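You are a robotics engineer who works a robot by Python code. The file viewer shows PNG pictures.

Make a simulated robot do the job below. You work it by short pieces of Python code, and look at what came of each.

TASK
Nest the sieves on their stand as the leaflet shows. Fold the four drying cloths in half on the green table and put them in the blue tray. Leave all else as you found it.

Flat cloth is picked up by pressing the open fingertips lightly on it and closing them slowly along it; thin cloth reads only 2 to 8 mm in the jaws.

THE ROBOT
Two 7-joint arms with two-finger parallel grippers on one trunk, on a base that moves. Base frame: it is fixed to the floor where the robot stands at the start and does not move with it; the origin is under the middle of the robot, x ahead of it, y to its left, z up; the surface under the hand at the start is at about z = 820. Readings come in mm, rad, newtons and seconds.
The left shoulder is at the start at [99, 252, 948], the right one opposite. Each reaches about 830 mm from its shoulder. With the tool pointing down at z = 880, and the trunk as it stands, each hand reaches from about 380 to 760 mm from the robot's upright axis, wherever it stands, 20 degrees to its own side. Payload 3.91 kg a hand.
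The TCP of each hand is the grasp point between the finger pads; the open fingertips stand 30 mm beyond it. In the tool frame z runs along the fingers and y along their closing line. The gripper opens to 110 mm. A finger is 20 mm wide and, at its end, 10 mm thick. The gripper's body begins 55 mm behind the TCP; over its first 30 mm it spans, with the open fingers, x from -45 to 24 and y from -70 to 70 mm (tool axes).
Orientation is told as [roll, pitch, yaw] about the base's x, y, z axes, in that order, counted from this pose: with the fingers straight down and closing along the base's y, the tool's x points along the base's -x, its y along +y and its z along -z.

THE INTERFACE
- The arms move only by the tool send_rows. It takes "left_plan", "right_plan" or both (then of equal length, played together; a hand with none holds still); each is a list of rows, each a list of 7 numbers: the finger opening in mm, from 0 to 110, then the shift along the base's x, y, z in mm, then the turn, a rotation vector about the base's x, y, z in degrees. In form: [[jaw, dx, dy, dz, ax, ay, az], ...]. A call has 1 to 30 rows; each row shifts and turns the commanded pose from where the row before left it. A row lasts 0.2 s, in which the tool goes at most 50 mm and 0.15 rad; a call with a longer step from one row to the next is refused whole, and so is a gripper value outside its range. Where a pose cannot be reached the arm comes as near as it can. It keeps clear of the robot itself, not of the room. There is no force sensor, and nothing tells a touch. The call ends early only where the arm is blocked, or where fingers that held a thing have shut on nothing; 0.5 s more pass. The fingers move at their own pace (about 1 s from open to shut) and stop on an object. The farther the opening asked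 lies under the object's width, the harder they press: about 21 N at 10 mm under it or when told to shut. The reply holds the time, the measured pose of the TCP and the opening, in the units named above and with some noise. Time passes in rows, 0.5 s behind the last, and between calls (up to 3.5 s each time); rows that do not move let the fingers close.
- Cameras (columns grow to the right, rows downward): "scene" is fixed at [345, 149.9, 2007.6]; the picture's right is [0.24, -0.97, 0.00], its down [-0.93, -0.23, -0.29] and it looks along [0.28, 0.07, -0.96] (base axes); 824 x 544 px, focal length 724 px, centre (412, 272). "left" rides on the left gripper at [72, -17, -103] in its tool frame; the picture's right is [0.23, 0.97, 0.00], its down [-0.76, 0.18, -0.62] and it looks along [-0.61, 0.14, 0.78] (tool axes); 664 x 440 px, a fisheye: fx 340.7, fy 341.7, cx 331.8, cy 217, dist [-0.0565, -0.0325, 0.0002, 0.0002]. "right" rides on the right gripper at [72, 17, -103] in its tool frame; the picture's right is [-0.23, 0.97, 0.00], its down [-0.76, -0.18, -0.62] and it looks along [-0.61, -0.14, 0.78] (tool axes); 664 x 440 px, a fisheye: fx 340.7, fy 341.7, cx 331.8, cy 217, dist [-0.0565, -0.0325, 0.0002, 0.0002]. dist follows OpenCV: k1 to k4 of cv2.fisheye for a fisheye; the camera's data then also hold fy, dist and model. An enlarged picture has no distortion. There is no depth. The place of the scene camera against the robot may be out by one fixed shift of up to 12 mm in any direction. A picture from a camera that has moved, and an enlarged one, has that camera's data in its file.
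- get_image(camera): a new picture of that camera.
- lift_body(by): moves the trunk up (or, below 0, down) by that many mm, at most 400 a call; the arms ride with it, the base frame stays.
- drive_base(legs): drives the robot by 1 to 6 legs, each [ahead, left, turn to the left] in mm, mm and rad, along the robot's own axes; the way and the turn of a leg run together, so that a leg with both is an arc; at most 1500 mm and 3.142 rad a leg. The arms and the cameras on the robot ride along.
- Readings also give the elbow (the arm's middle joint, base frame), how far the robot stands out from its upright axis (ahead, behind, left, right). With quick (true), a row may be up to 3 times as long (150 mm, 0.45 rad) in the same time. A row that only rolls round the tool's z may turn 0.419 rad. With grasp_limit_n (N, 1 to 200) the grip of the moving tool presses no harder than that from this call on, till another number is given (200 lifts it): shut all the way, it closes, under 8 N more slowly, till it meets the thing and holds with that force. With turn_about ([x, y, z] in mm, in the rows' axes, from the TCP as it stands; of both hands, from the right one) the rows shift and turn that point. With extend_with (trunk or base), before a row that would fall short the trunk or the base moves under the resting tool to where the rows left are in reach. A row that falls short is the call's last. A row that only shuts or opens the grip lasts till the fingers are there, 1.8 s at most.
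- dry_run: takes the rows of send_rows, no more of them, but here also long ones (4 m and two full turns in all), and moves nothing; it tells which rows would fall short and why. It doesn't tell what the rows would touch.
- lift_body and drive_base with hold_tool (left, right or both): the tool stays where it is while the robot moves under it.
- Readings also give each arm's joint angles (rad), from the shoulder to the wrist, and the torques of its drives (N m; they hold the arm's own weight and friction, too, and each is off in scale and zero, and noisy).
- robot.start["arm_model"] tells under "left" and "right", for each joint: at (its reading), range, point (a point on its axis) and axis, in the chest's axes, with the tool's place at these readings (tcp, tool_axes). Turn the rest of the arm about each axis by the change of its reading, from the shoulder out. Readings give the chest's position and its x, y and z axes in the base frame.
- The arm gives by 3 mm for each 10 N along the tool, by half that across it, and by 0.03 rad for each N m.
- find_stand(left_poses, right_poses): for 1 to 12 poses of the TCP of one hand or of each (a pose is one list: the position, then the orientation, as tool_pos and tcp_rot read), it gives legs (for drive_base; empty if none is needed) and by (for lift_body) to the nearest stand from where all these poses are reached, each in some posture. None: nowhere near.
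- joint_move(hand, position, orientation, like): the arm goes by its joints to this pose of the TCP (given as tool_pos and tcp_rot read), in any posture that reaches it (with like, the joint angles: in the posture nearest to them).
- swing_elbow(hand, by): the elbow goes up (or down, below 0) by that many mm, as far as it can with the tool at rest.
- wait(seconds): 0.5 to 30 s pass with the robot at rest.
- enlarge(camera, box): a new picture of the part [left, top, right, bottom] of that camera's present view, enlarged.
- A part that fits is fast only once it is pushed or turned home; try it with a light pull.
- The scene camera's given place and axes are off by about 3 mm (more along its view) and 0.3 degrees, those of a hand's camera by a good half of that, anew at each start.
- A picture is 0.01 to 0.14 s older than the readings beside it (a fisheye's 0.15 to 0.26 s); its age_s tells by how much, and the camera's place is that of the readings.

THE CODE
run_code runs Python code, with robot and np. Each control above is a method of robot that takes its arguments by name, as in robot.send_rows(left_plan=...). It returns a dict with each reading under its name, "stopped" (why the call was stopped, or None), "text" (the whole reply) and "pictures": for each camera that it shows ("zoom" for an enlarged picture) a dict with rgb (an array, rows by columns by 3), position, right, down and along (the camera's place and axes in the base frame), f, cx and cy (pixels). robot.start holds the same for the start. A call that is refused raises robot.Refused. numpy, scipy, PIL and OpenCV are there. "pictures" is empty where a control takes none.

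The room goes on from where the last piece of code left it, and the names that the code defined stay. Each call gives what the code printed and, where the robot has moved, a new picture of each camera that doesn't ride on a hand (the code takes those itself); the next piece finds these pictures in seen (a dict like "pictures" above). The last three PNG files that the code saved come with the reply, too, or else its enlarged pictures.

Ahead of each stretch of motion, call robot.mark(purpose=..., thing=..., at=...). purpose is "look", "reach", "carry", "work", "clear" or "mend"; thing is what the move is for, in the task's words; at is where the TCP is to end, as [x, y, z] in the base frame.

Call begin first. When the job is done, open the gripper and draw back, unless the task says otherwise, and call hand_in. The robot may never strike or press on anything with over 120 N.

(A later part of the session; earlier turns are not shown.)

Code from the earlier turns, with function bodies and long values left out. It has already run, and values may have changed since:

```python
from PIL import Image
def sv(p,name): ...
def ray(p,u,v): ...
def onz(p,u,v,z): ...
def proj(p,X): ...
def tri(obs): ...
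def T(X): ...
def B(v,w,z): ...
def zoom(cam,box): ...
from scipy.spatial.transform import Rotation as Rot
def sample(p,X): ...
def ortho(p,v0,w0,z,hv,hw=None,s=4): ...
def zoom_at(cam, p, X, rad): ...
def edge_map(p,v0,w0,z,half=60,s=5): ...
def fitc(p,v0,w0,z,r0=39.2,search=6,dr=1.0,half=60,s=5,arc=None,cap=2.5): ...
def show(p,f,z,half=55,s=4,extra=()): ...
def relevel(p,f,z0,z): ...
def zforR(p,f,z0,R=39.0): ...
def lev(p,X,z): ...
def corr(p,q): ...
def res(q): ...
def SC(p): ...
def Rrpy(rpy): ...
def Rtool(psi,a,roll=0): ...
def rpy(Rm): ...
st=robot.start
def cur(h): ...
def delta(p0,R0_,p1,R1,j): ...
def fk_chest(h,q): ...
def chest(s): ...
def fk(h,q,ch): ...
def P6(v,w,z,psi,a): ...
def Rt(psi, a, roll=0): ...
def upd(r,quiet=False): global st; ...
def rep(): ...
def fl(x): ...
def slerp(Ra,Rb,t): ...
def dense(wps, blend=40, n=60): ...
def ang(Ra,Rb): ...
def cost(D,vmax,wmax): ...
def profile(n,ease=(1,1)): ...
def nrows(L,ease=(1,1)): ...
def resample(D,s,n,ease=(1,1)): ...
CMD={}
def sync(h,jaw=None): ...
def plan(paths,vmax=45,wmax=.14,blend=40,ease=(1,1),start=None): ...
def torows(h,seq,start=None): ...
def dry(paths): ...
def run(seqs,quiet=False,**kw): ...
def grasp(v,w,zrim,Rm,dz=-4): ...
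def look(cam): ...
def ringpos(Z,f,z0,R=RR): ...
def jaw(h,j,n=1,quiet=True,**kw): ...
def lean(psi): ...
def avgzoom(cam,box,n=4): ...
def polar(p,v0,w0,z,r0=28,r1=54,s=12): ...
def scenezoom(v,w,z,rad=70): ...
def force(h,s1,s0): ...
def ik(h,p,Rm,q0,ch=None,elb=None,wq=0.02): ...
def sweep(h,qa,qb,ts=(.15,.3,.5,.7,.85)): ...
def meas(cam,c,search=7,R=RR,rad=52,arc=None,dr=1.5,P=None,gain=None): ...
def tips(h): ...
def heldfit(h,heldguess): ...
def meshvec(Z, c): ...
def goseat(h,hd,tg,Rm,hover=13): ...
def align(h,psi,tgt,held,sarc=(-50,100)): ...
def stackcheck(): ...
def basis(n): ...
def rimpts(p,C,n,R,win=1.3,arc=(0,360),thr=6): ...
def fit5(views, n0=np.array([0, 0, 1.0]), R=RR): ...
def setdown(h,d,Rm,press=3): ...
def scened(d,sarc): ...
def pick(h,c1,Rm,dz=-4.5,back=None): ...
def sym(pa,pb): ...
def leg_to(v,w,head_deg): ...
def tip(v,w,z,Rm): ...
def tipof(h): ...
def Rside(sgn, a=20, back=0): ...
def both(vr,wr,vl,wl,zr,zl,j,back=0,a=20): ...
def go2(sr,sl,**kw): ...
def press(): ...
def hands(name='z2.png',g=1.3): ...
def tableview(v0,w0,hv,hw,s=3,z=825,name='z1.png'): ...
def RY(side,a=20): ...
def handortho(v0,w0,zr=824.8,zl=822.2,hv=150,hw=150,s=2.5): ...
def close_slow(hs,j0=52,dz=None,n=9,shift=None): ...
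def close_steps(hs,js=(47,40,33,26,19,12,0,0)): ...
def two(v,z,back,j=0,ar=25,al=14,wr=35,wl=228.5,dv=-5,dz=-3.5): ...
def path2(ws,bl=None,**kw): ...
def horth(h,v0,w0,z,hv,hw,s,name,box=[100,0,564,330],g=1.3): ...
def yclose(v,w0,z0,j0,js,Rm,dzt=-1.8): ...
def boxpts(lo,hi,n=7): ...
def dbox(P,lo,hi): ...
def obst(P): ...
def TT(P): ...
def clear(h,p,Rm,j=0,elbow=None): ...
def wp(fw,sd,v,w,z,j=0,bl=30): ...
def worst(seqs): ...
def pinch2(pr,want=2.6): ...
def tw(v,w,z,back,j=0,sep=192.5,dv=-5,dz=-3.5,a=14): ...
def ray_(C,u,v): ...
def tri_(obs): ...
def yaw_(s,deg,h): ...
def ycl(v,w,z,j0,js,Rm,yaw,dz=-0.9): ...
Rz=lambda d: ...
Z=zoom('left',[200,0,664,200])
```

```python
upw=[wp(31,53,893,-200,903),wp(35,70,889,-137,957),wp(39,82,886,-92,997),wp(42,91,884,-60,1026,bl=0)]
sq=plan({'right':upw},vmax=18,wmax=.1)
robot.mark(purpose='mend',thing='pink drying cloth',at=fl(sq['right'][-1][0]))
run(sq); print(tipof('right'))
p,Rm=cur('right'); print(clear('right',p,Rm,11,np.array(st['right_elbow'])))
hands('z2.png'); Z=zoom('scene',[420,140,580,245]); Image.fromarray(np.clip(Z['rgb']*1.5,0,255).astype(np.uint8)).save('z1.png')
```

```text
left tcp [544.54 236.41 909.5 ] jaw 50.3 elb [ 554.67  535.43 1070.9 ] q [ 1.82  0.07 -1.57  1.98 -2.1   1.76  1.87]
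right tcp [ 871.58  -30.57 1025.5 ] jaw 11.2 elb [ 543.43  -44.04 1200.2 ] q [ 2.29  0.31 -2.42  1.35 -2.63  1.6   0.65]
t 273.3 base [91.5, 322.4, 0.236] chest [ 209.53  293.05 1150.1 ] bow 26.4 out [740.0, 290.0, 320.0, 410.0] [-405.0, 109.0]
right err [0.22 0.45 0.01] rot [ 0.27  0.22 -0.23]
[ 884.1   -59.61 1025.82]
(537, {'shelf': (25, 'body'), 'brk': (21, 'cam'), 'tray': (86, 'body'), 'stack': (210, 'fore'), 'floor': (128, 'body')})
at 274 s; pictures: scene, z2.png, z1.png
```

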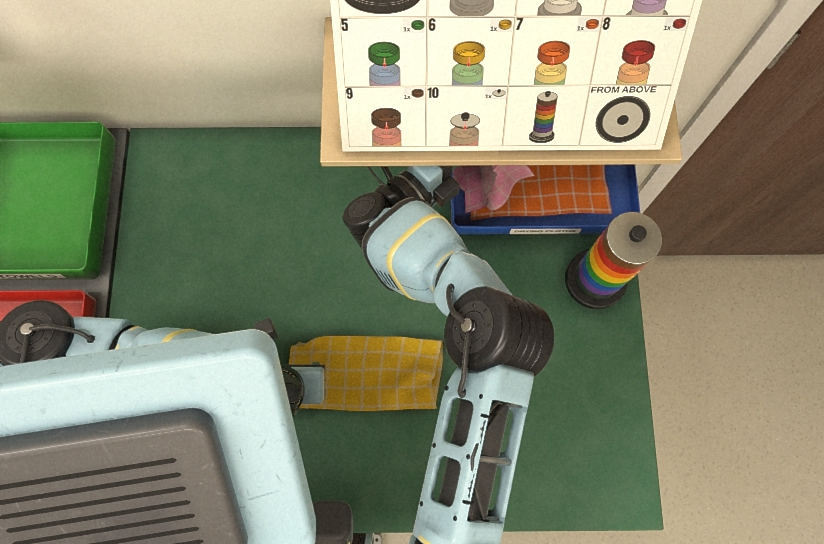

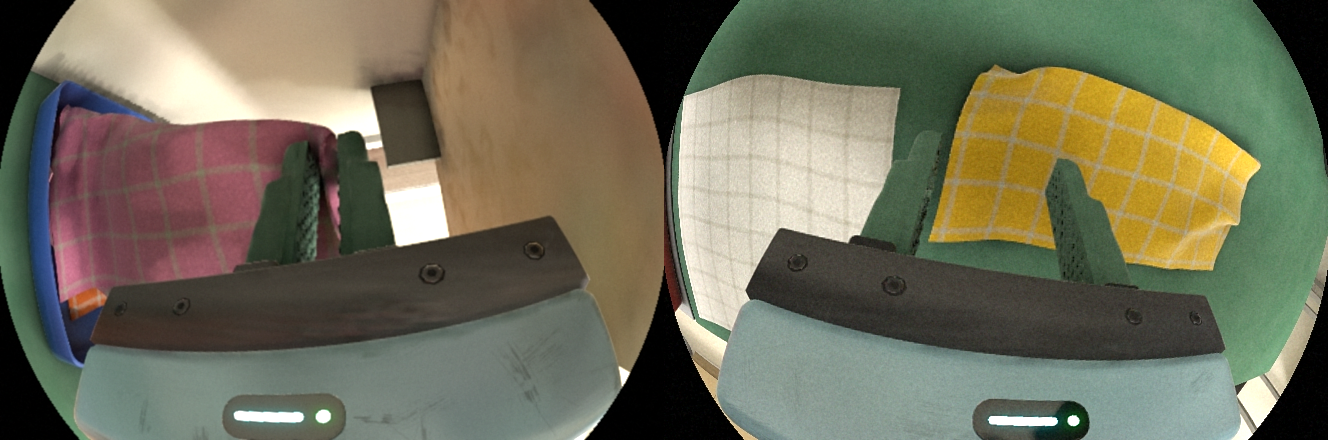

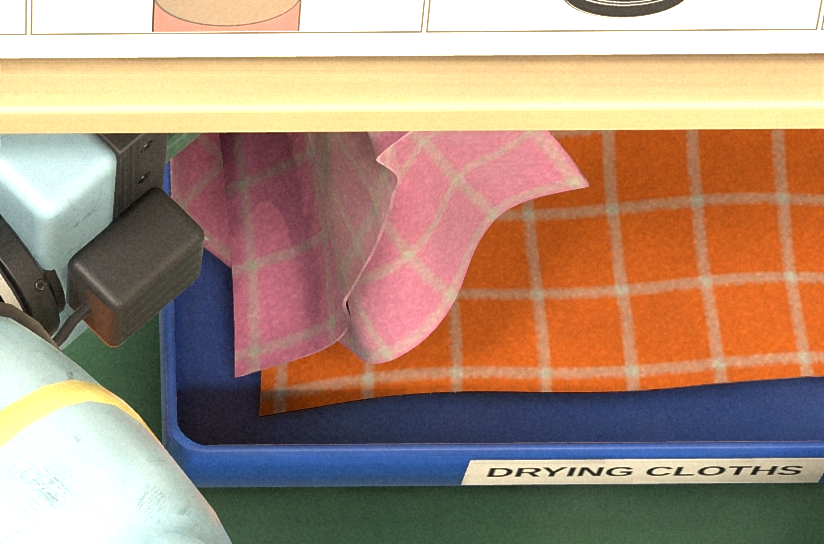

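```python
outw=[wp(44,88,852,30,1022,bl=30),wp(42,62,812,135,1000,bl=30),wp(34,35,780,220,915,bl=30),wp(25,15,752,298,838,bl=0)]
Rl3=RY(0,20)
sq=plan({'right':outw,'left':[(tip(600,500,900,Rl3),Rl3,50,0)]},vmax=22,wmax=.11); print(len(sq['right']),dry(sq)); worst(sq)
def armpts(h,p,Rm,q):
    q,e=ik(h,p,Rm,q); P=fk(h,q,chest(st))[2]; el=P[3]; wr=p-190*Rm[:,2]; sg=1 if h=='right' else -1
    pts=[(x,56) for x in wr+(el-wr)*np.linspace(0,1,10)[:,None]]+[(x,0) for x in boxpts((-45,-70,-115),(24,70,-55),4)@Rm.T+p]+[(x,0) for x in boxpts((52,sg*17-22,-128),(97,sg*17+22,-85),3)@Rm.T+p]+[(x,12) for x in boxpts((0,-25,-55),(0,25,30),3)@Rm.T+p]+[(p-140*Rm[:,2],42)]
    return q,np.array([a for a,b in pts]),np.array([b for a,b in pts])
JK=[k for k in st if 'joint' in k and 'right' in k][0]; print(JK)
def mutual(sq):
    qs={h:np.array(st[JK.replace('right',h)]) for h in ('right','left')}; n=len(next(iter(sq.values()))); out=[]
    for i in range(n):
        A={}
        for h in qs:
            s=sq[h][i] if h in sq else CMD[h]; qs[h],P,r=armpts(h,s[0],s[1],qs[h]); A[h]=(P,r)
        D=np.linalg.norm(A['right'][0][:,None]-A['left'][0][None],axis=2)-A['right'][1][:,None]-A['left'][1][None]; out.append(round(D.min()))
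    return out
print(mutual(sq))
```

```text
21 every row is in reach
right {'shelf': (18, 'body'), 'brk': (19, 'cam'), 'tray': (86, 'body'), 'stack': (159, 'fore'), 'floor': (54, 'body')}
left {'shelf': (211, 'cam'), 'brk': (304, 'cam'), 'tray': (314, 'fing'), 'stack': (419, 'body'), 'floor': (123, 'body')}
right_joint angles
[122, 113, 101, 89, 77, 66, 57, 50, 44, 38, 36, 37, 39, 43, 48, 50, 49, 49, 51, 53, 54]
at 274 s; pictures: scene
```

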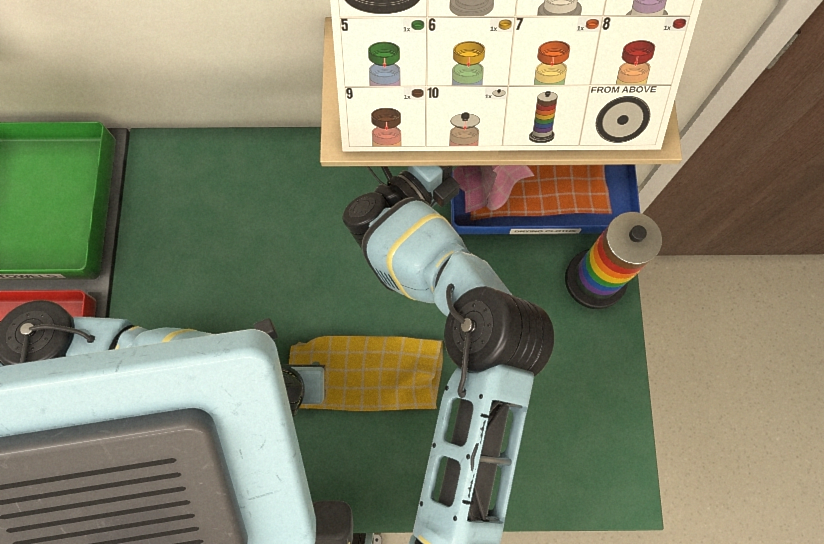

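```python
def merge(**ss):
    n=max(len(s) for s in ss.values()); return {h:list(s)+[s[-1]]*(n-len(s)) for h,s in ss.items()}
sr=plan({'right':outw},vmax=22,wmax=.11)['right']; sl=plan({'left':[(tip(610,520,900,Rl3),Rl3,50,0)]},vmax=32)['left']
sq=merge(right=sr,left=sl); t=dry(sq); print(t,mutual(sq)); assert 'every row' in t
robot.mark(purpose='mend',thing='pink drying cloth',at=fl(sq['right'][-1][0]))
run(sq); print(tipof('right'),tipof('left'))
hands('z2.png'); tableview(780,50,170,330,s=2,name='z3.png');
```

```text
every row is in reach [125, 122, 119, 118, 115, 110, 108, 108, 110, 115, 115, 112, 103, 96, 89, 83, 78, 72, 68, 65, 64]
left tcp [609.23 519.46 933.9 ] jaw 50.3 elb [ 432.61  807.73 1110.1 ] q [ 1.86  1.   -1.48  2.29 -2.01  1.5   1.31]
right tcp [748.25 306.11 868.6 ] jaw 11.4 elb [ 554.3   66.9 1087.9] q [ 1.88  0.01 -1.69  1.28 -2.17  1.53  1.27]
t 278.9 base [91.5, 322.4, 0.236] chest [ 209.29  292.9  1150.6 ] bow 26.3 out [620.0, 290.0, 580.0, 310.0] [-405.0, 109.0]
right err [-0.14 -0.02  0.26] rot [0.24 0.31 0.26]
left err [ 0.09 -0.54  2.29] rot [-0.13  0.09  0.13]
[751.77 298.16 838.2 ] [610.03 519.4  902.29]
at 279 s; pictures: scene, z2.png, z3.png
```

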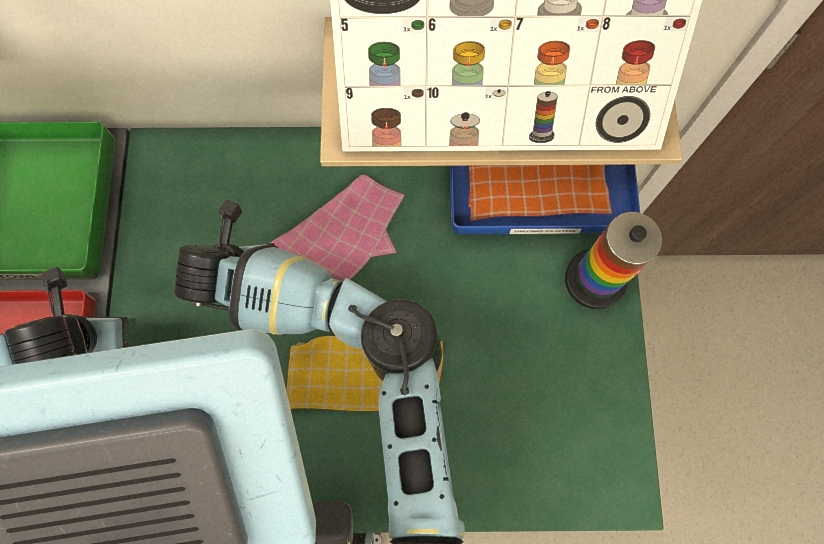

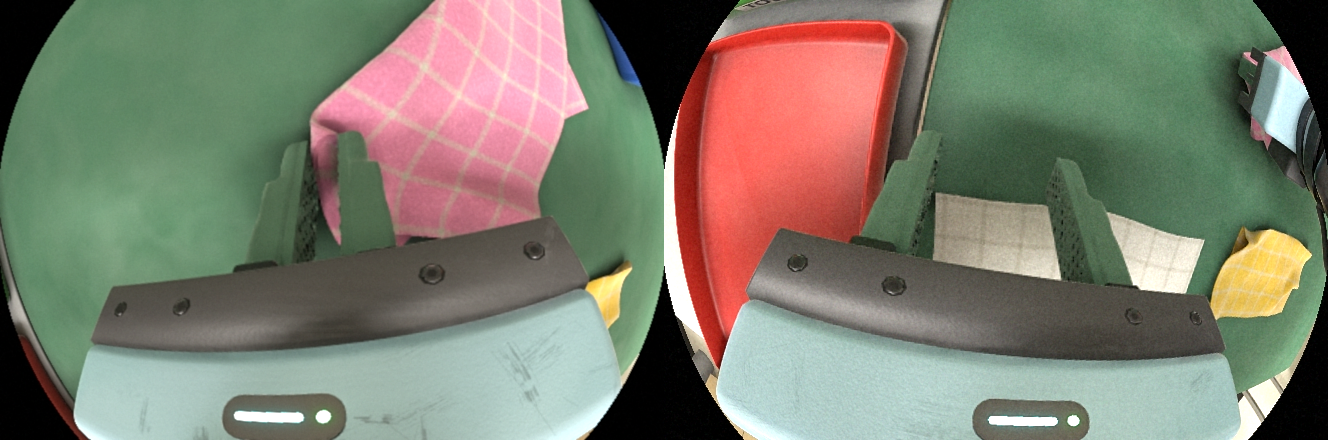

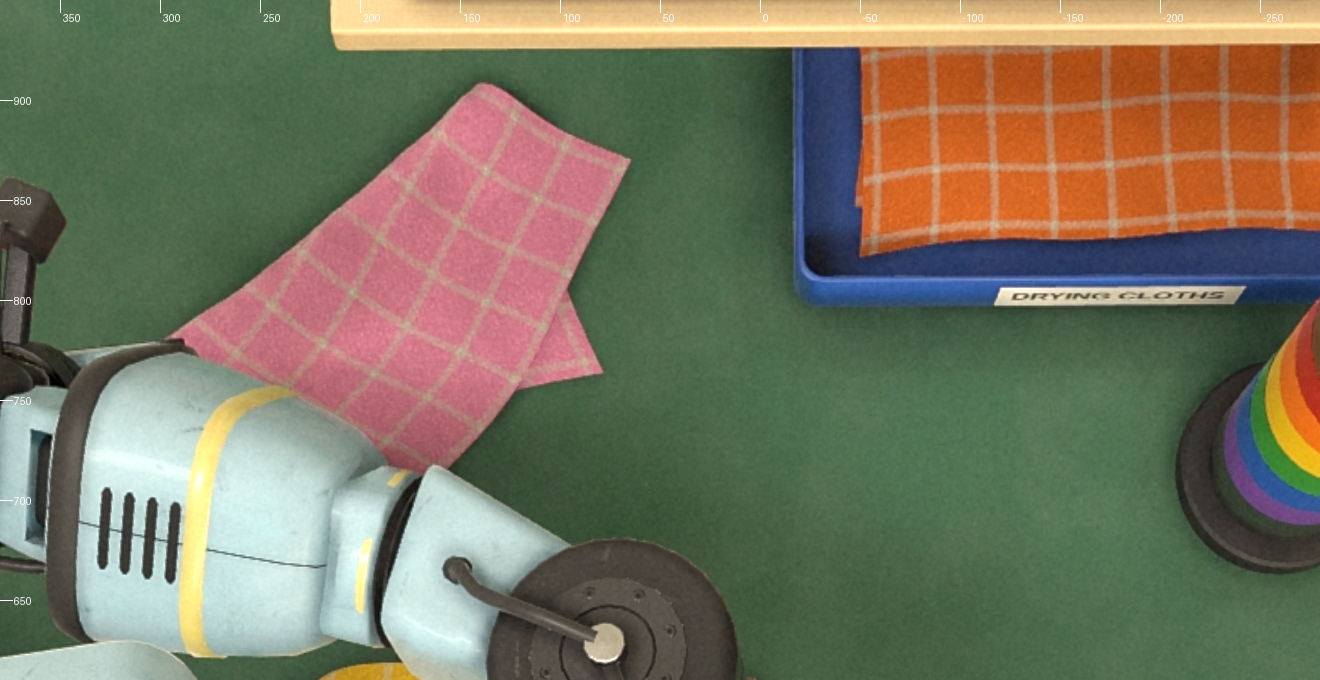

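```python
p0,R0,_=CMD['right']
Ra=Rt(-12,32); Rb=Rt(-31,38)
op=[(p0,R0,26),(p0+np.array([0,0,3.]),R0,40)]
sr=plan({'right':[(tip(750,292,878,RY(10,27)),RY(10,27),42,15),(tip(800,190,888,Ra),Ra,42,40),(tip(858,92,858,Rb),Rb,42,0)]},vmax=32,wmax=.13,start={'right':op[-1]})['right']
sq={'right':op+list(sr)}; print(len(sq['right']),dry(sq),mutual(sq)); worst(sq)
Rp=Rt(-31,20); s=(tip(866,90,821,Rp),Rp,42); print(clear('right',*s))
```

```text
13 every row is in reach [64, 64, 71, 83, 108, 136, 165, 193, 220, 237, 253, 264, 270]
right {'shelf': (38, 'wrist'), 'brk': (53, 'cam'), 'tray': (67, 'fing'), 'stack': (174, 'fore'), 'floor': (54, 'body')}
(600, {'shelf': (34, 'wrist'), 'brk': (40, 'wrist'), 'tray': (59, 'body'), 'stack': (190, 'fore'), 'floor': (63, 'body')})
at 279 s; pictures: scene
```

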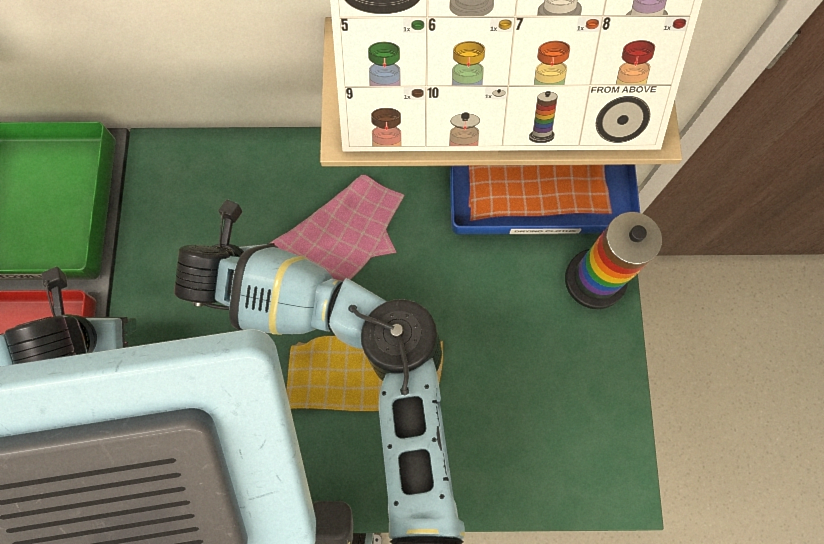

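```python
Rl=Rt(-31,16)
sl=plan({'left':[(tip(660,330,895,Rt(-20,18)),Rt(-20,18),46,40),(tip(676,203,862,Rl),Rl,42,0)]},vmax=40,wmax=.13)['left']
sq=merge(right=op+list(sr),left=[CMD['left']]*5+list(sl)); t=dry(sq); m=mutual(sq); print(len(sq['left']),t,m); assert 'every row' in t and min(m)>30
robot.mark(purpose='mend',thing='pink drying cloth',at=fl(sq['right'][-1][0]))
run(sq); print(tipof('right'),tipof('left'))
hands('z2.png'); tableview(780,170,170,200,s=3,name='z3.png');
```

```text
16 left hand would fall short: row 15, 16 (row 15: the arm would meet the other arm; short by 9.0 mm and 0.017 rad; the last pose is in reach with the trunk moved by 100.0 mm; with extend_with the robot looks for a place from which the rows are in reach) [64, 64, 71, 83, 108, 123, 128, 126, 119, 105, 88, 59, 27, -6, -26, -31]
Traceback (most recent call last):
  File "code150", line 3, in <module>
    sq=merge(right=op+list(sr),left=[CMD['left']]*5+list(sl)); t=dry(sq); m=mutual(sq); print(len(sq['left']),t,m); assert 'every row' in t and min(m)>30
                                                                                                                           ^^^^^^^^^^^^^^^^^^^^^^^^^^^^^^
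AssertionError
at 279 s; pictures: scene
```

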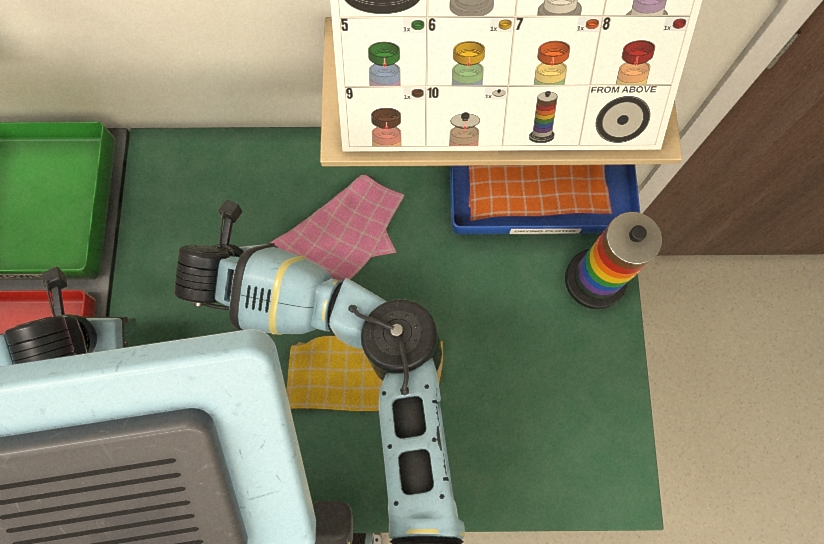

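```python
for ar,zr,al,zl in ((38,858,34,862),(38,858,40,862),(20,821,22,818),(20,821,26,818),(18,821,28,818)):
    A,Bm=Rt(-31,ar),Rt(-31,al); s={'right':[(tip(862,91,zr,A),A,42)],'left':[(tip(674,203,zl,Bm),Bm,42)]}
    print(ar,al,mutual(s),clear('left',*s['left'][0])[0])
Rl=Rt(-31,40)
sl=plan({'left':[(tip(660,330,895,Rt(-20,30)),Rt(-20,30),46,40),(tip(672,205,858,Rl),Rl,42,0)]},vmax=40,wmax=.13)['left']
sq=merge(right=op+list(sr),left=[CMD['left']]*5+list(sl)); t=dry(sq); m=mutual(sq); print(len(sq['left']),t,m)
```

```text
38 34 [14] 457
38 40 [28] 441
20 22 [49] 502
20 26 [58] 490
18 28 [67] 484
15 every row is in reach [64, 64, 71, 83, 108, 123, 127, 126, 121, 106, 84, 64, 44, 33, 29]
at 279 s; pictures: scene
```

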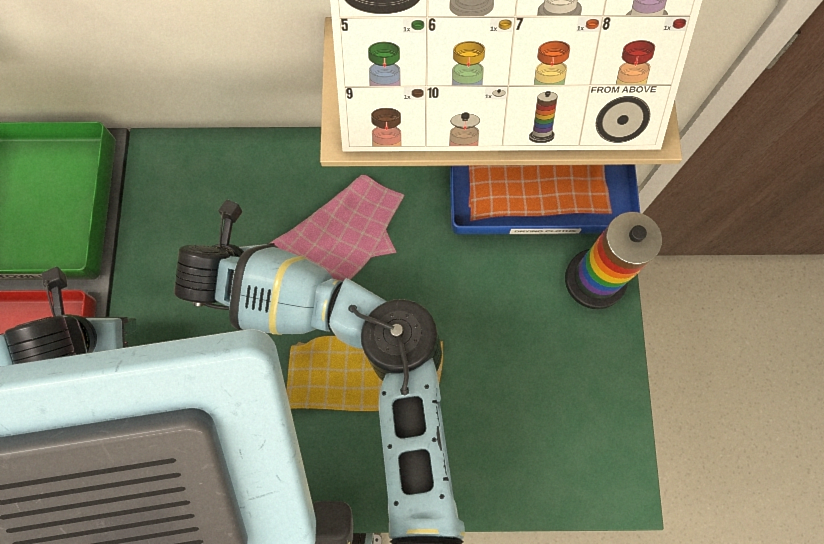

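```python
Rl=Rt(-31,30)
sl=plan({'left':[(tip(640,370,895,Rt(-15,25)),Rt(-15,25),46,40),(tip(655,245,866,Rl),Rl,42,0)]},vmax=38,wmax=.13)['left']
sq=merge(right=op+list(sr),left=[CMD['left']]*4+list(sl)); t=dry(sq); m=mutual(sq); print(len(sq['left']),t,m); assert 'every row' in t and min(m)>35
robot.mark(purpose='mend',thing='pink drying cloth',at=fl(sq['right'][-1][0]))
run(sq); print(tipof('right'),tipof('left'))
hands('z2.png'); tableview(780,170,170,200,s=3,name='z3.png');
```

```text
14 every row is in reach [64, 64, 71, 83, 96, 104, 107, 113, 109, 91, 75, 57, 45, 38]
left tcp [650.09 247.89 898.9 ] jaw 41.3 elb [ 550.09  603.53 1075.1 ] q [ 1.83  0.27 -1.59  1.87 -2.25  1.31  1.13]
right tcp [848.55  97.41 888.1 ] jaw 42.6 elb [ 539.04  -62.21 1091.1 ] q [ 1.88  0.4  -1.64  1.3  -2.34  1.37  1.58]
t 282.4 base [91.5, 322.4, 0.236] chest [ 209.05  293.17 1150.8 ] bow 26.3 out [720.0, 290.0, 370.0, 420.0] [-405.0, 109.0]
right err [-0.37 -0.05  0.3 ] rot [ 0.17  0.26 -0.05]
left err [ 0.52 -0.38  1.92] rot [ 0.16  0.17 -0.01]
[857.51  92.07 858.25] [655.45 244.73 867.9 ]
at 282 s; pictures: scene, z2.png, z3.png
```

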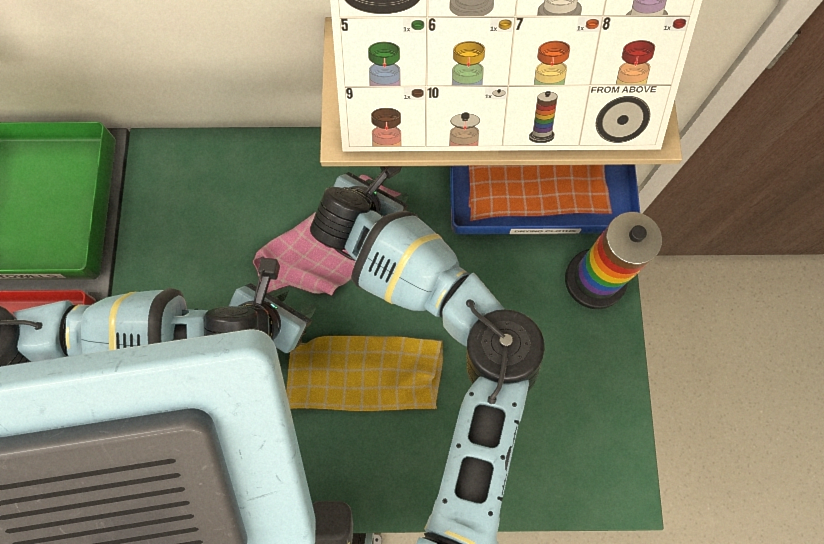

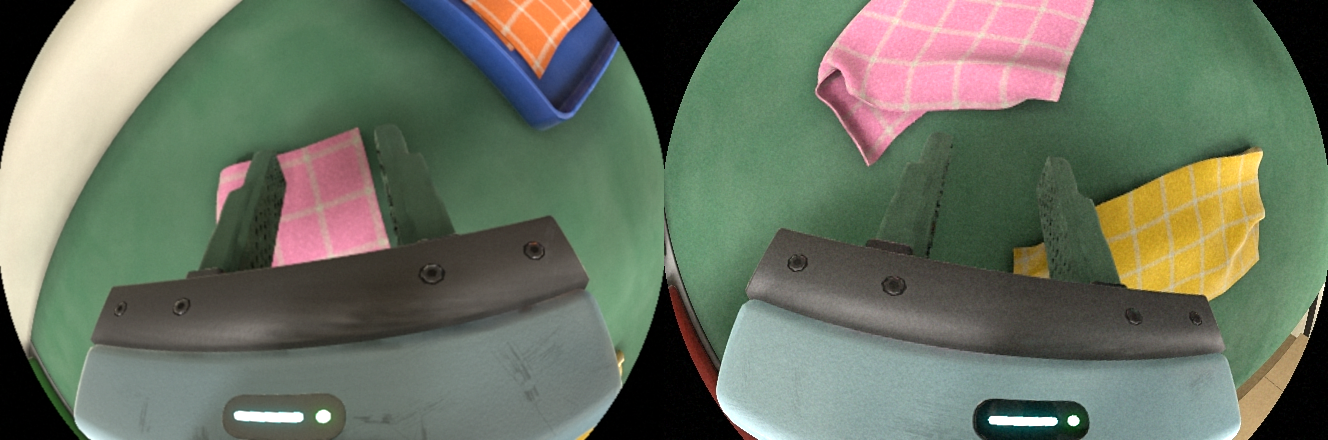

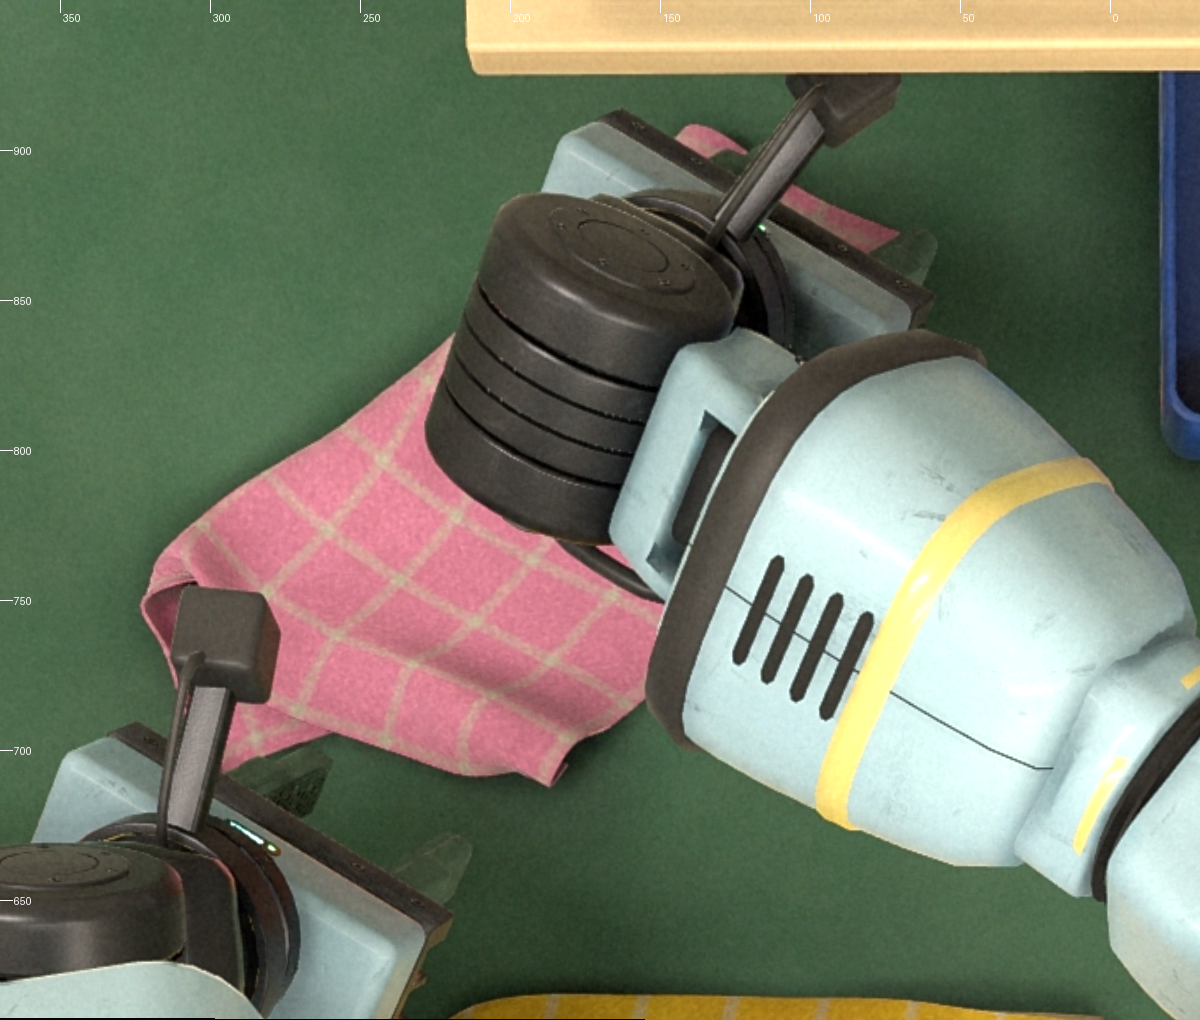

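```python
Z=zoom('left',[300,20,440,160]); Image.fromarray(np.clip(Z['rgb']*1.1,0,255).astype(np.uint8)).save('z2.png')
Z=zoom('scene',[295,262,360,305]); Image.fromarray(np.clip(Z['rgb']*1.3,0,255).astype(np.uint8)).save('z3.png')
horth('left',720,230,822,70,100,5,'z1.png',box=[120,0,480,200],g=1.1);
```

```text
at 282 s; pictures: z2.png, z3.png, z1.png
```

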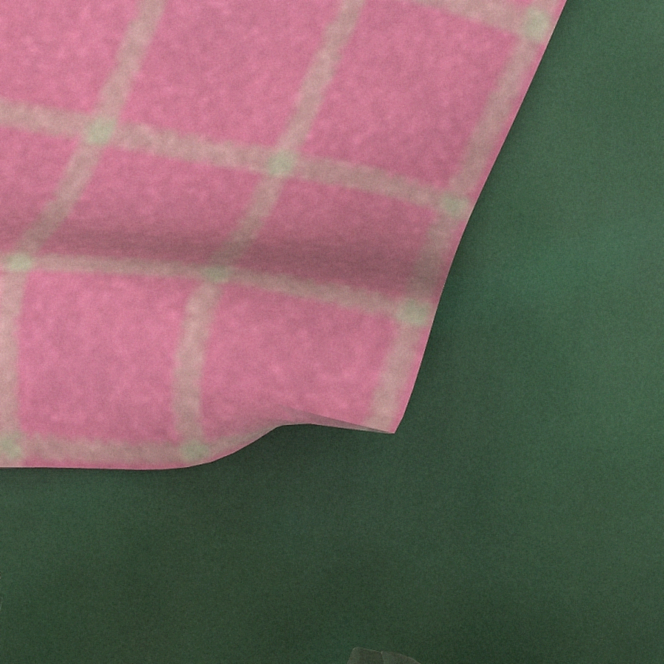

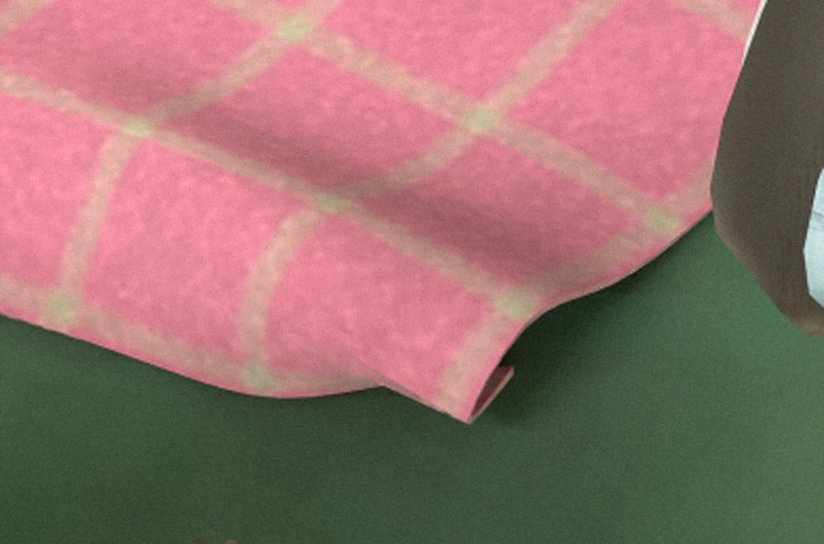

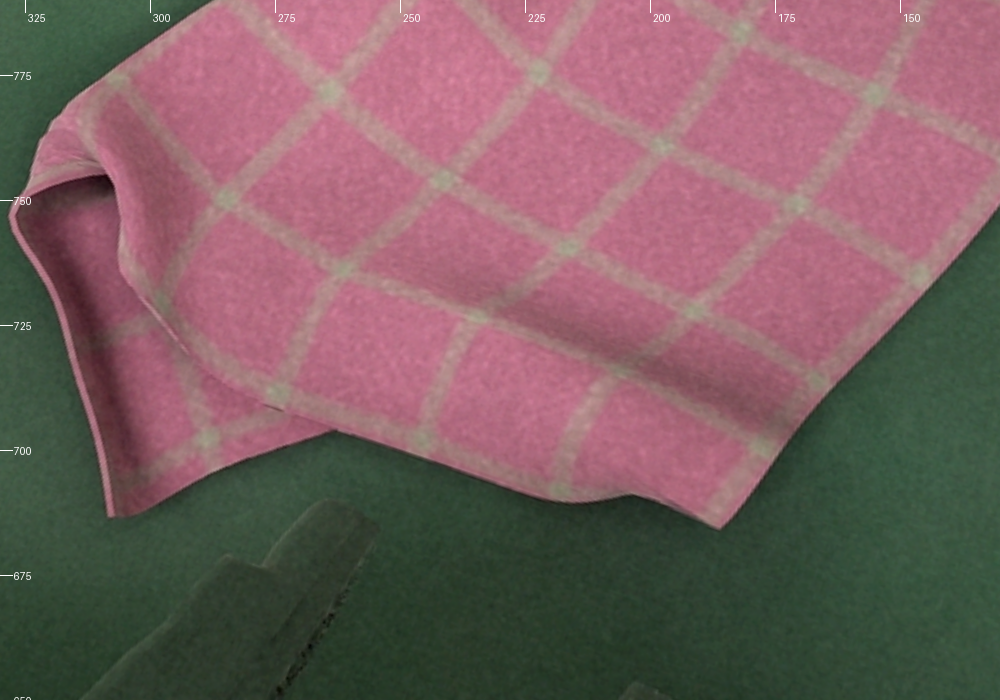

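```python
Z=horth('right',875,90,825,60,70,6,'z1.png',box=[180,60,480,300],g=1.1)
```

```text
at 282 s; pictures: z1.png
```

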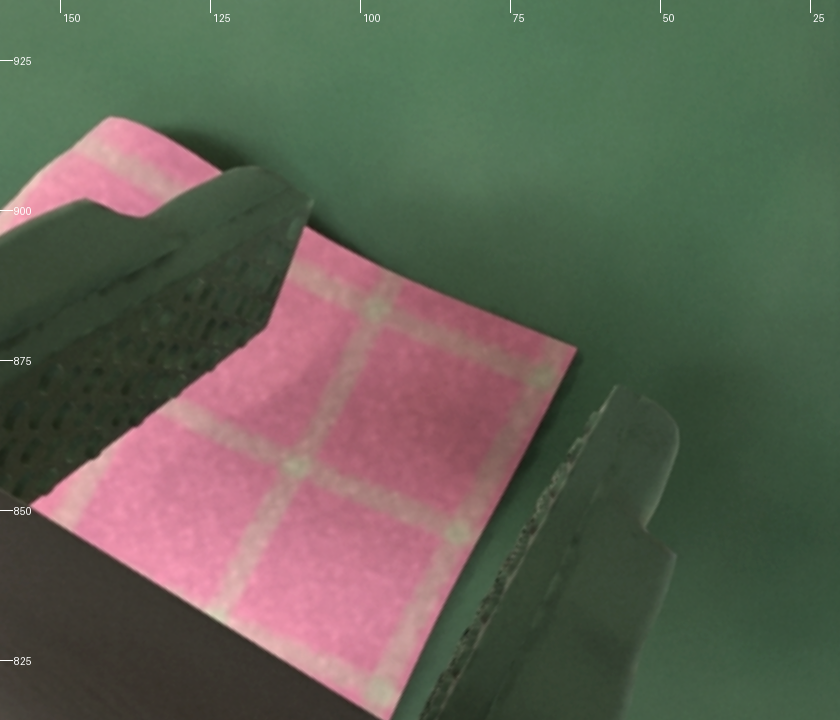

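```python
A=Rz(-27)@RY(-1.5,19); Bm=Rz(-35)@RY(-1.5,28); A1=Rz(-28)@RY(-1,26)
sq=plan({'right':[(tip(861,88,838,A1),A1,38,8),(tip(861,88,820.6,A),A,38,0)],'left':[(tip(700,193,842,Bm),Bm,38,10),(tip(702.5,190,817.6,Bm),Bm,38,0)]},vmax=14,wmax=.08)
t=dry(sq); m=mutual(sq); print(len(sq['left']),t,m); worst(sq); assert 'every row' in t and min(m)>20
s_free=st
robot.mark(purpose='mend',thing='pink drying cloth',at=fl(sq['right'][-1][0]))
run(sq,quiet=True); pr=press(); hands('z2.png')
```

```text
9 every row is in reach [37, 36, 34, 33, 32, 30, 35, 42, 45]
right {'shelf': (27, 'wrist'), 'brk': (46, 'wrist'), 'tray': (52, 'body'), 'stack': (174, 'fore'), 'floor': (62, 'body')}
left {'shelf': (106, 'cam'), 'brk': (167, 'cam'), 'tray': (189, 'fing'), 'stack': (358, 'body'), 'floor': (53, 'body')}
right tip [860.91  88.71 822.39] pressed 1.8 force [1.21 1.77 1.68] jaw 37.1
left tip [702.35 190.24 819.53] pressed 1.9 force [ 0.11  1.   -1.84] jaw 38.4
at 285 s; pictures: scene, z2.png
```

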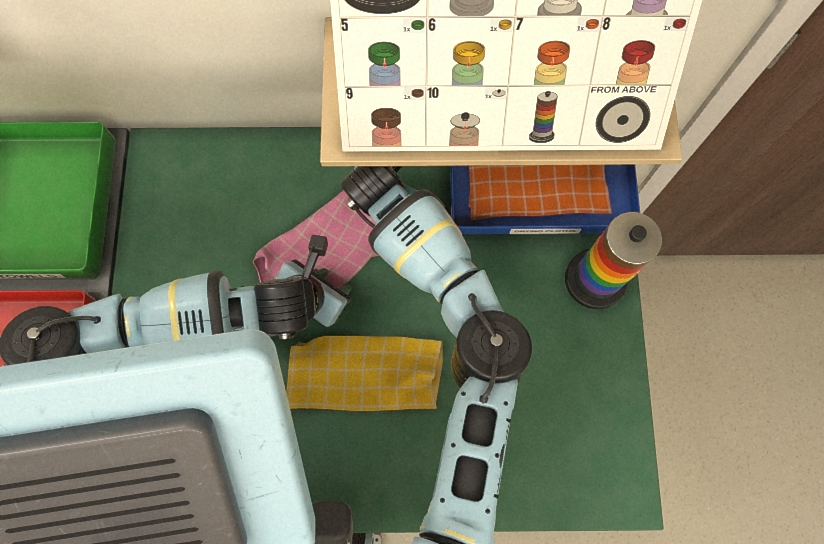

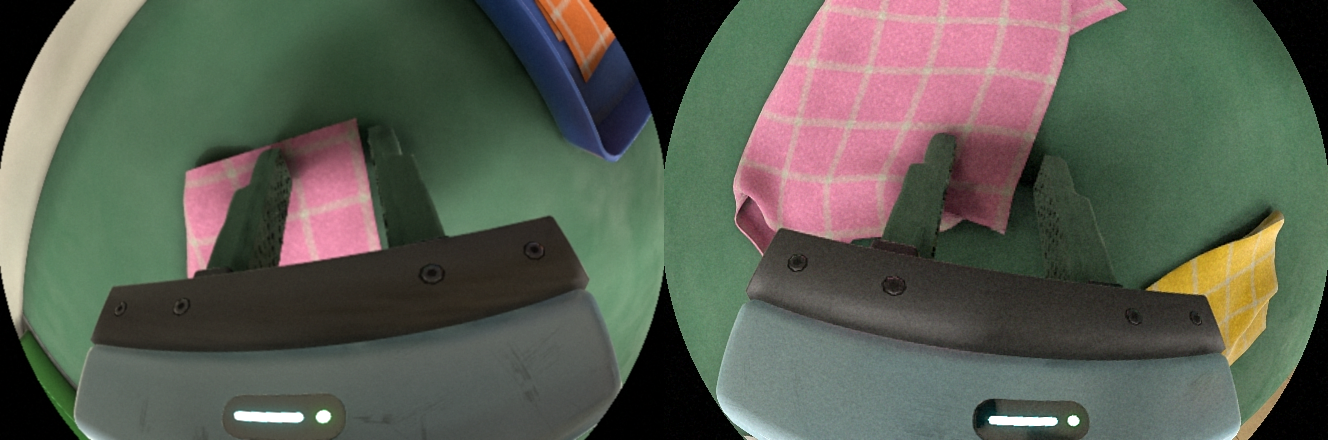

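```python
js=[38,34,30,26,22,18,14,8,0,0]
sq={'right':ycl(861,88,820.6,38,js,A,-27),'left':ycl(702.5,190,815.8,38,js,Bm,-35,dz=-0.6)}
run(sq,quiet=True); pr=press(); hands('z2.png')
```

```text
right tip [865.03  98.09 822.59] pressed 2.9 force [-1.7  -0.56  5.33] jaw 2.7
left tip [708.85 199.73 818.95] pressed 3.7 force [-0.81  0.41  2.39] jaw 2.9
at 287 s; pictures: scene, z2.png
```

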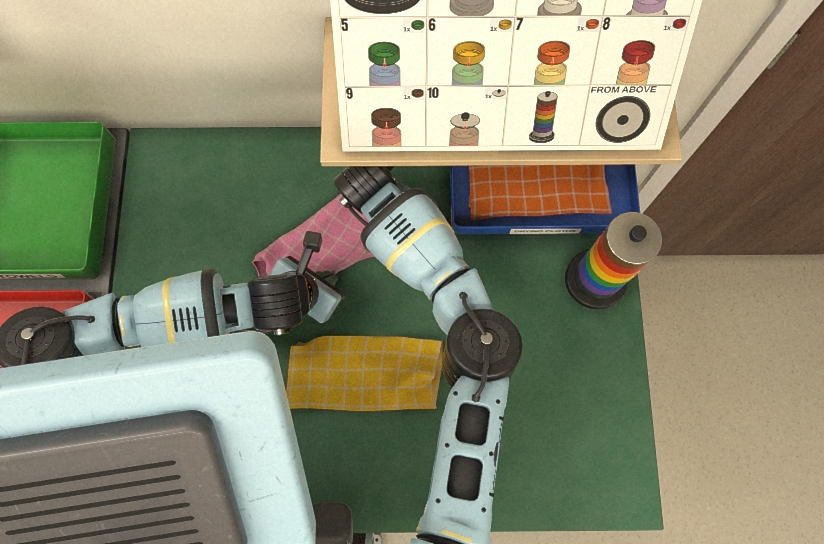

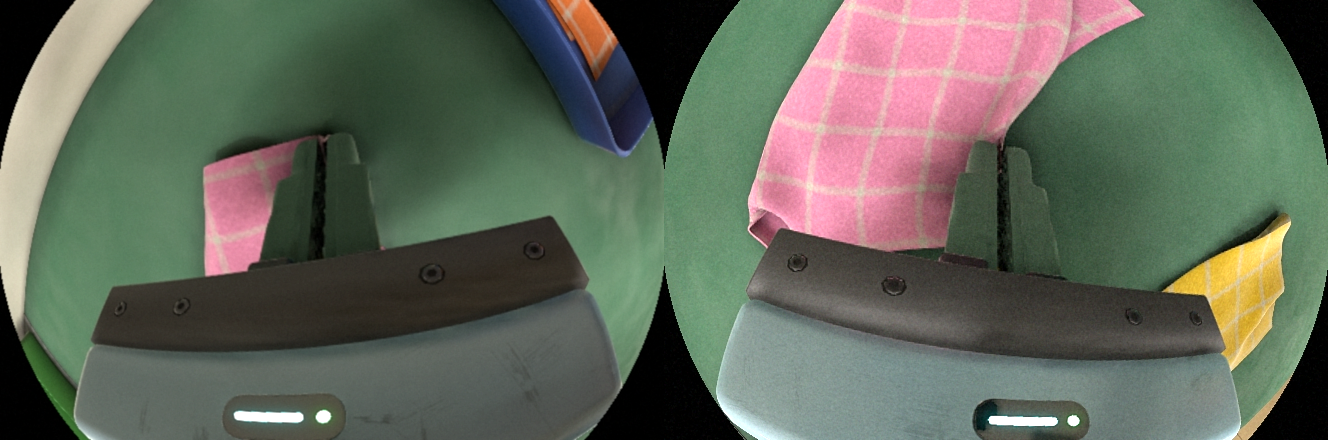

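```python
def pair(v,w,z,yaw,back,sep=188,ar=19,al=28,j=0):
    # v,w: left tip (scene frame); right tip lies sep away along the edge
    c,s=np.cos(np.radians(yaw)),np.sin(np.radians(yaw)); A=Rz(yaw)@Rside(-1,ar,back); Bm=Rz(yaw)@Rside(-1,al,back)
    return (tip(v+s*sep+5,w-c*sep,z+2,A),A,j),(tip(v,w+2,z-2.5,Bm),Bm,j)
print(tipof('right'),tipof('left'),[T(x[0]) for x in pair(709,198,821,56.5,0,181)],T(CMD['right'][0]),T(CMD['left'][0]))
lw=[pair(700,205,842,48,-12,182),pair(688,228,895,26,-24,184),pair(686,241,975,8,-14,186),pair(692,243,1062,0,0,188)]
up=path2(lw,bl=[15,30,40,0],vmax=24,wmax=.1); print(len(up['right']),dry(up),mutual(up)); worst(up)
```

```text
[865.03  98.09 822.59] [708.85 199.73 818.95] [array([864.67,  98.27, 854.62]), array([704.62, 202.9 , 849.68])] [865.93  98.36 851.31] [704.78 202.42 846.37]
17 every row is in reach [44, 45, 48, 49, 47, 46, 46, 47, 47, 47, 46, 47, 48, 49, 50, 51, 52]
right {'shelf': (20, 'wrist'), 'brk': (45, 'wrist'), 'tray': (56, 'body'), 'stack': (150, 'fore'), 'floor': (62, 'body')}
left {'shelf': (64, 'cam'), 'brk': (171, 'cam'), 'tray': (206, 'fing'), 'stack': (368, 'body'), 'floor': (53, 'body')}
at 287 s; pictures: scene
```

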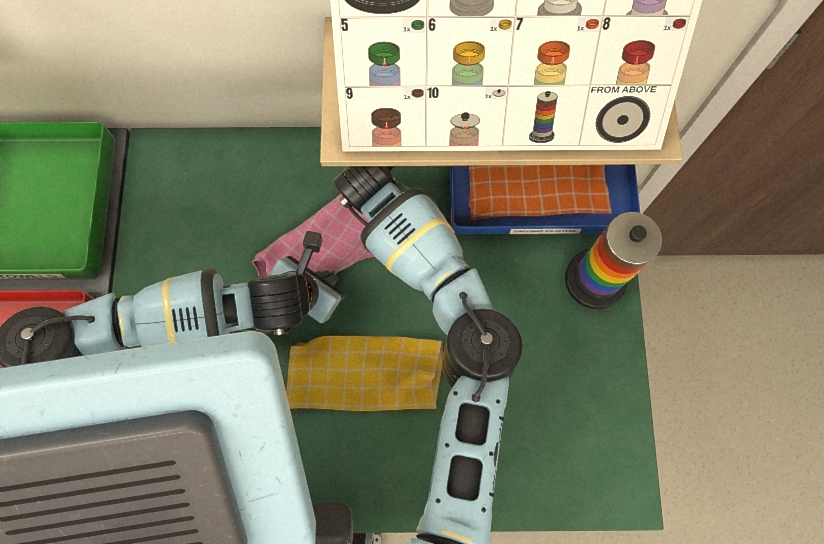

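```python
from scipy.interpolate import PchipInterpolator
def common(fn,P,vmax=24,wmax=.1):
    P=np.array(P,float); S=[fn(*p) for p in P]
    def d(a,b): return max(max(np.linalg.norm(a[k][0]-b[k][0])/vmax,np.linalg.norm(Rot.from_matrix(b[k][1]@a[k][1].T).as_rotvec())/wmax) for k in (0,1))
    t=np.r_[0,np.cumsum([d(S[i],S[i+1]) for i in range(len(S)-1)])]; f=PchipInterpolator(t,P); tt=np.linspace(0,t[-1],200); SS=[fn(*f(x)) for x in tt]
    s=np.r_[0,np.cumsum([d(SS[i],SS[i+1]) for i in range(199)])]; n=int(np.ceil(s[-1]+1.2)); wts=np.ones(n); wts[0]=wts[-1]=.45
    u=np.cumsum(wts)/wts.sum()*s[-1]; R=[fn(*f(np.interp(x,s,tt))) for x in u]
    return {'right':[r[0] for r in R],'left':[r[1] for r in R]}
up=common(pair,[(709,198,821,56.5,0,181),(702,205,843,48,-13,182),(690,228,895,26,-25,184),(686,241,975,8,-14,186),(692,243,1062,0,0,188)])
print(len(up['right']),dry(up),mutual(up)); worst(up)
for h in up: print(np.round(np.array(torows(h,up[h]))[:3],1))
```

```text
17 every row is in reach [42, 45, 49, 49, 49, 49, 49, 49, 49, 49, 50, 50, 50, 51, 51, 52, 52]
right {'shelf': (20, 'wrist'), 'brk': (41, 'wrist'), 'tray': (56, 'body'), 'stack': (147, 'fore'), 'floor': (66, 'body')}
left {'shelf': (64, 'cam'), 'brk': (169, 'cam'), 'tray': (206, 'fing'), 'stack': (367, 'body'), 'floor': (56, 'body')}
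[[ 0.  -3.8 -4.2  6.1  0.7 -0.2 -7.5]
 [ 0.  -6.7 -8.8  6.7  4.4 -1.8 -2.6]
 [ 0.  -8.3 -9.4  7.9  4.  -1.8 -3.2]]
[[ 0.  -1.8 -0.2  6.1  0.7 -0.3  0.5]
 [ 0.  -3.7 -0.7  6.7  4.4 -1.8 -2.6]
 [ 0.  -4.2  0.4  7.9  4.  -1.8 -3.2]]
at 287 s; pictures: scene
```

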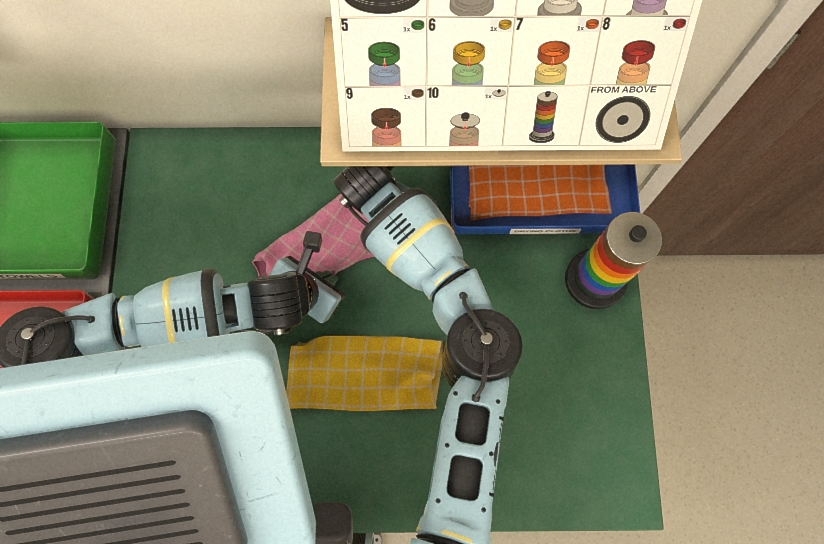

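```python
robot.mark(purpose='mend',thing='pink drying cloth',at=fl(up['right'][-1][0]))
run(up); print(tipof('right'),tipof('left'))
hands('z2.png'); Z=zoom('scene',[220,170,480,340]); Image.fromarray(np.clip(Z['rgb']*1.3,0,255).astype(np.uint8)).save('z3.png')
```

```text
left tcp [ 691.34  249.73 1092.9 ] jaw 2.9 elb [ 552.66  605.98 1195.  ] q [ 2.18  0.28 -1.43  1.44 -1.27  1.32 -0.39]
right tcp [ 696.53   55.91 1095.8 ] jaw 2.9 elb [ 506.82 -120.38 1222.  ] q [ 2.31  0.59 -1.57  1.57 -1.53  1.99  2.51]
t 291.2 base [91.5, 322.4, 0.236] chest [ 209.12  293.04 1150.7 ] bow 26.3 out [590.0, 290.0, 380.0, 480.0] [-405.0, 109.0]
right err [-0.47  0.6   0.18] rot [0.2  0.05 0.21]
left err [-0.66 -0.52  2.22] rot [ 0.12 -0.08 -0.26]
[ 696.53   55.71 1064.18] [ 691.37  244.53 1061.71]
at 294 s; pictures: scene, z2.png, z3.png
```

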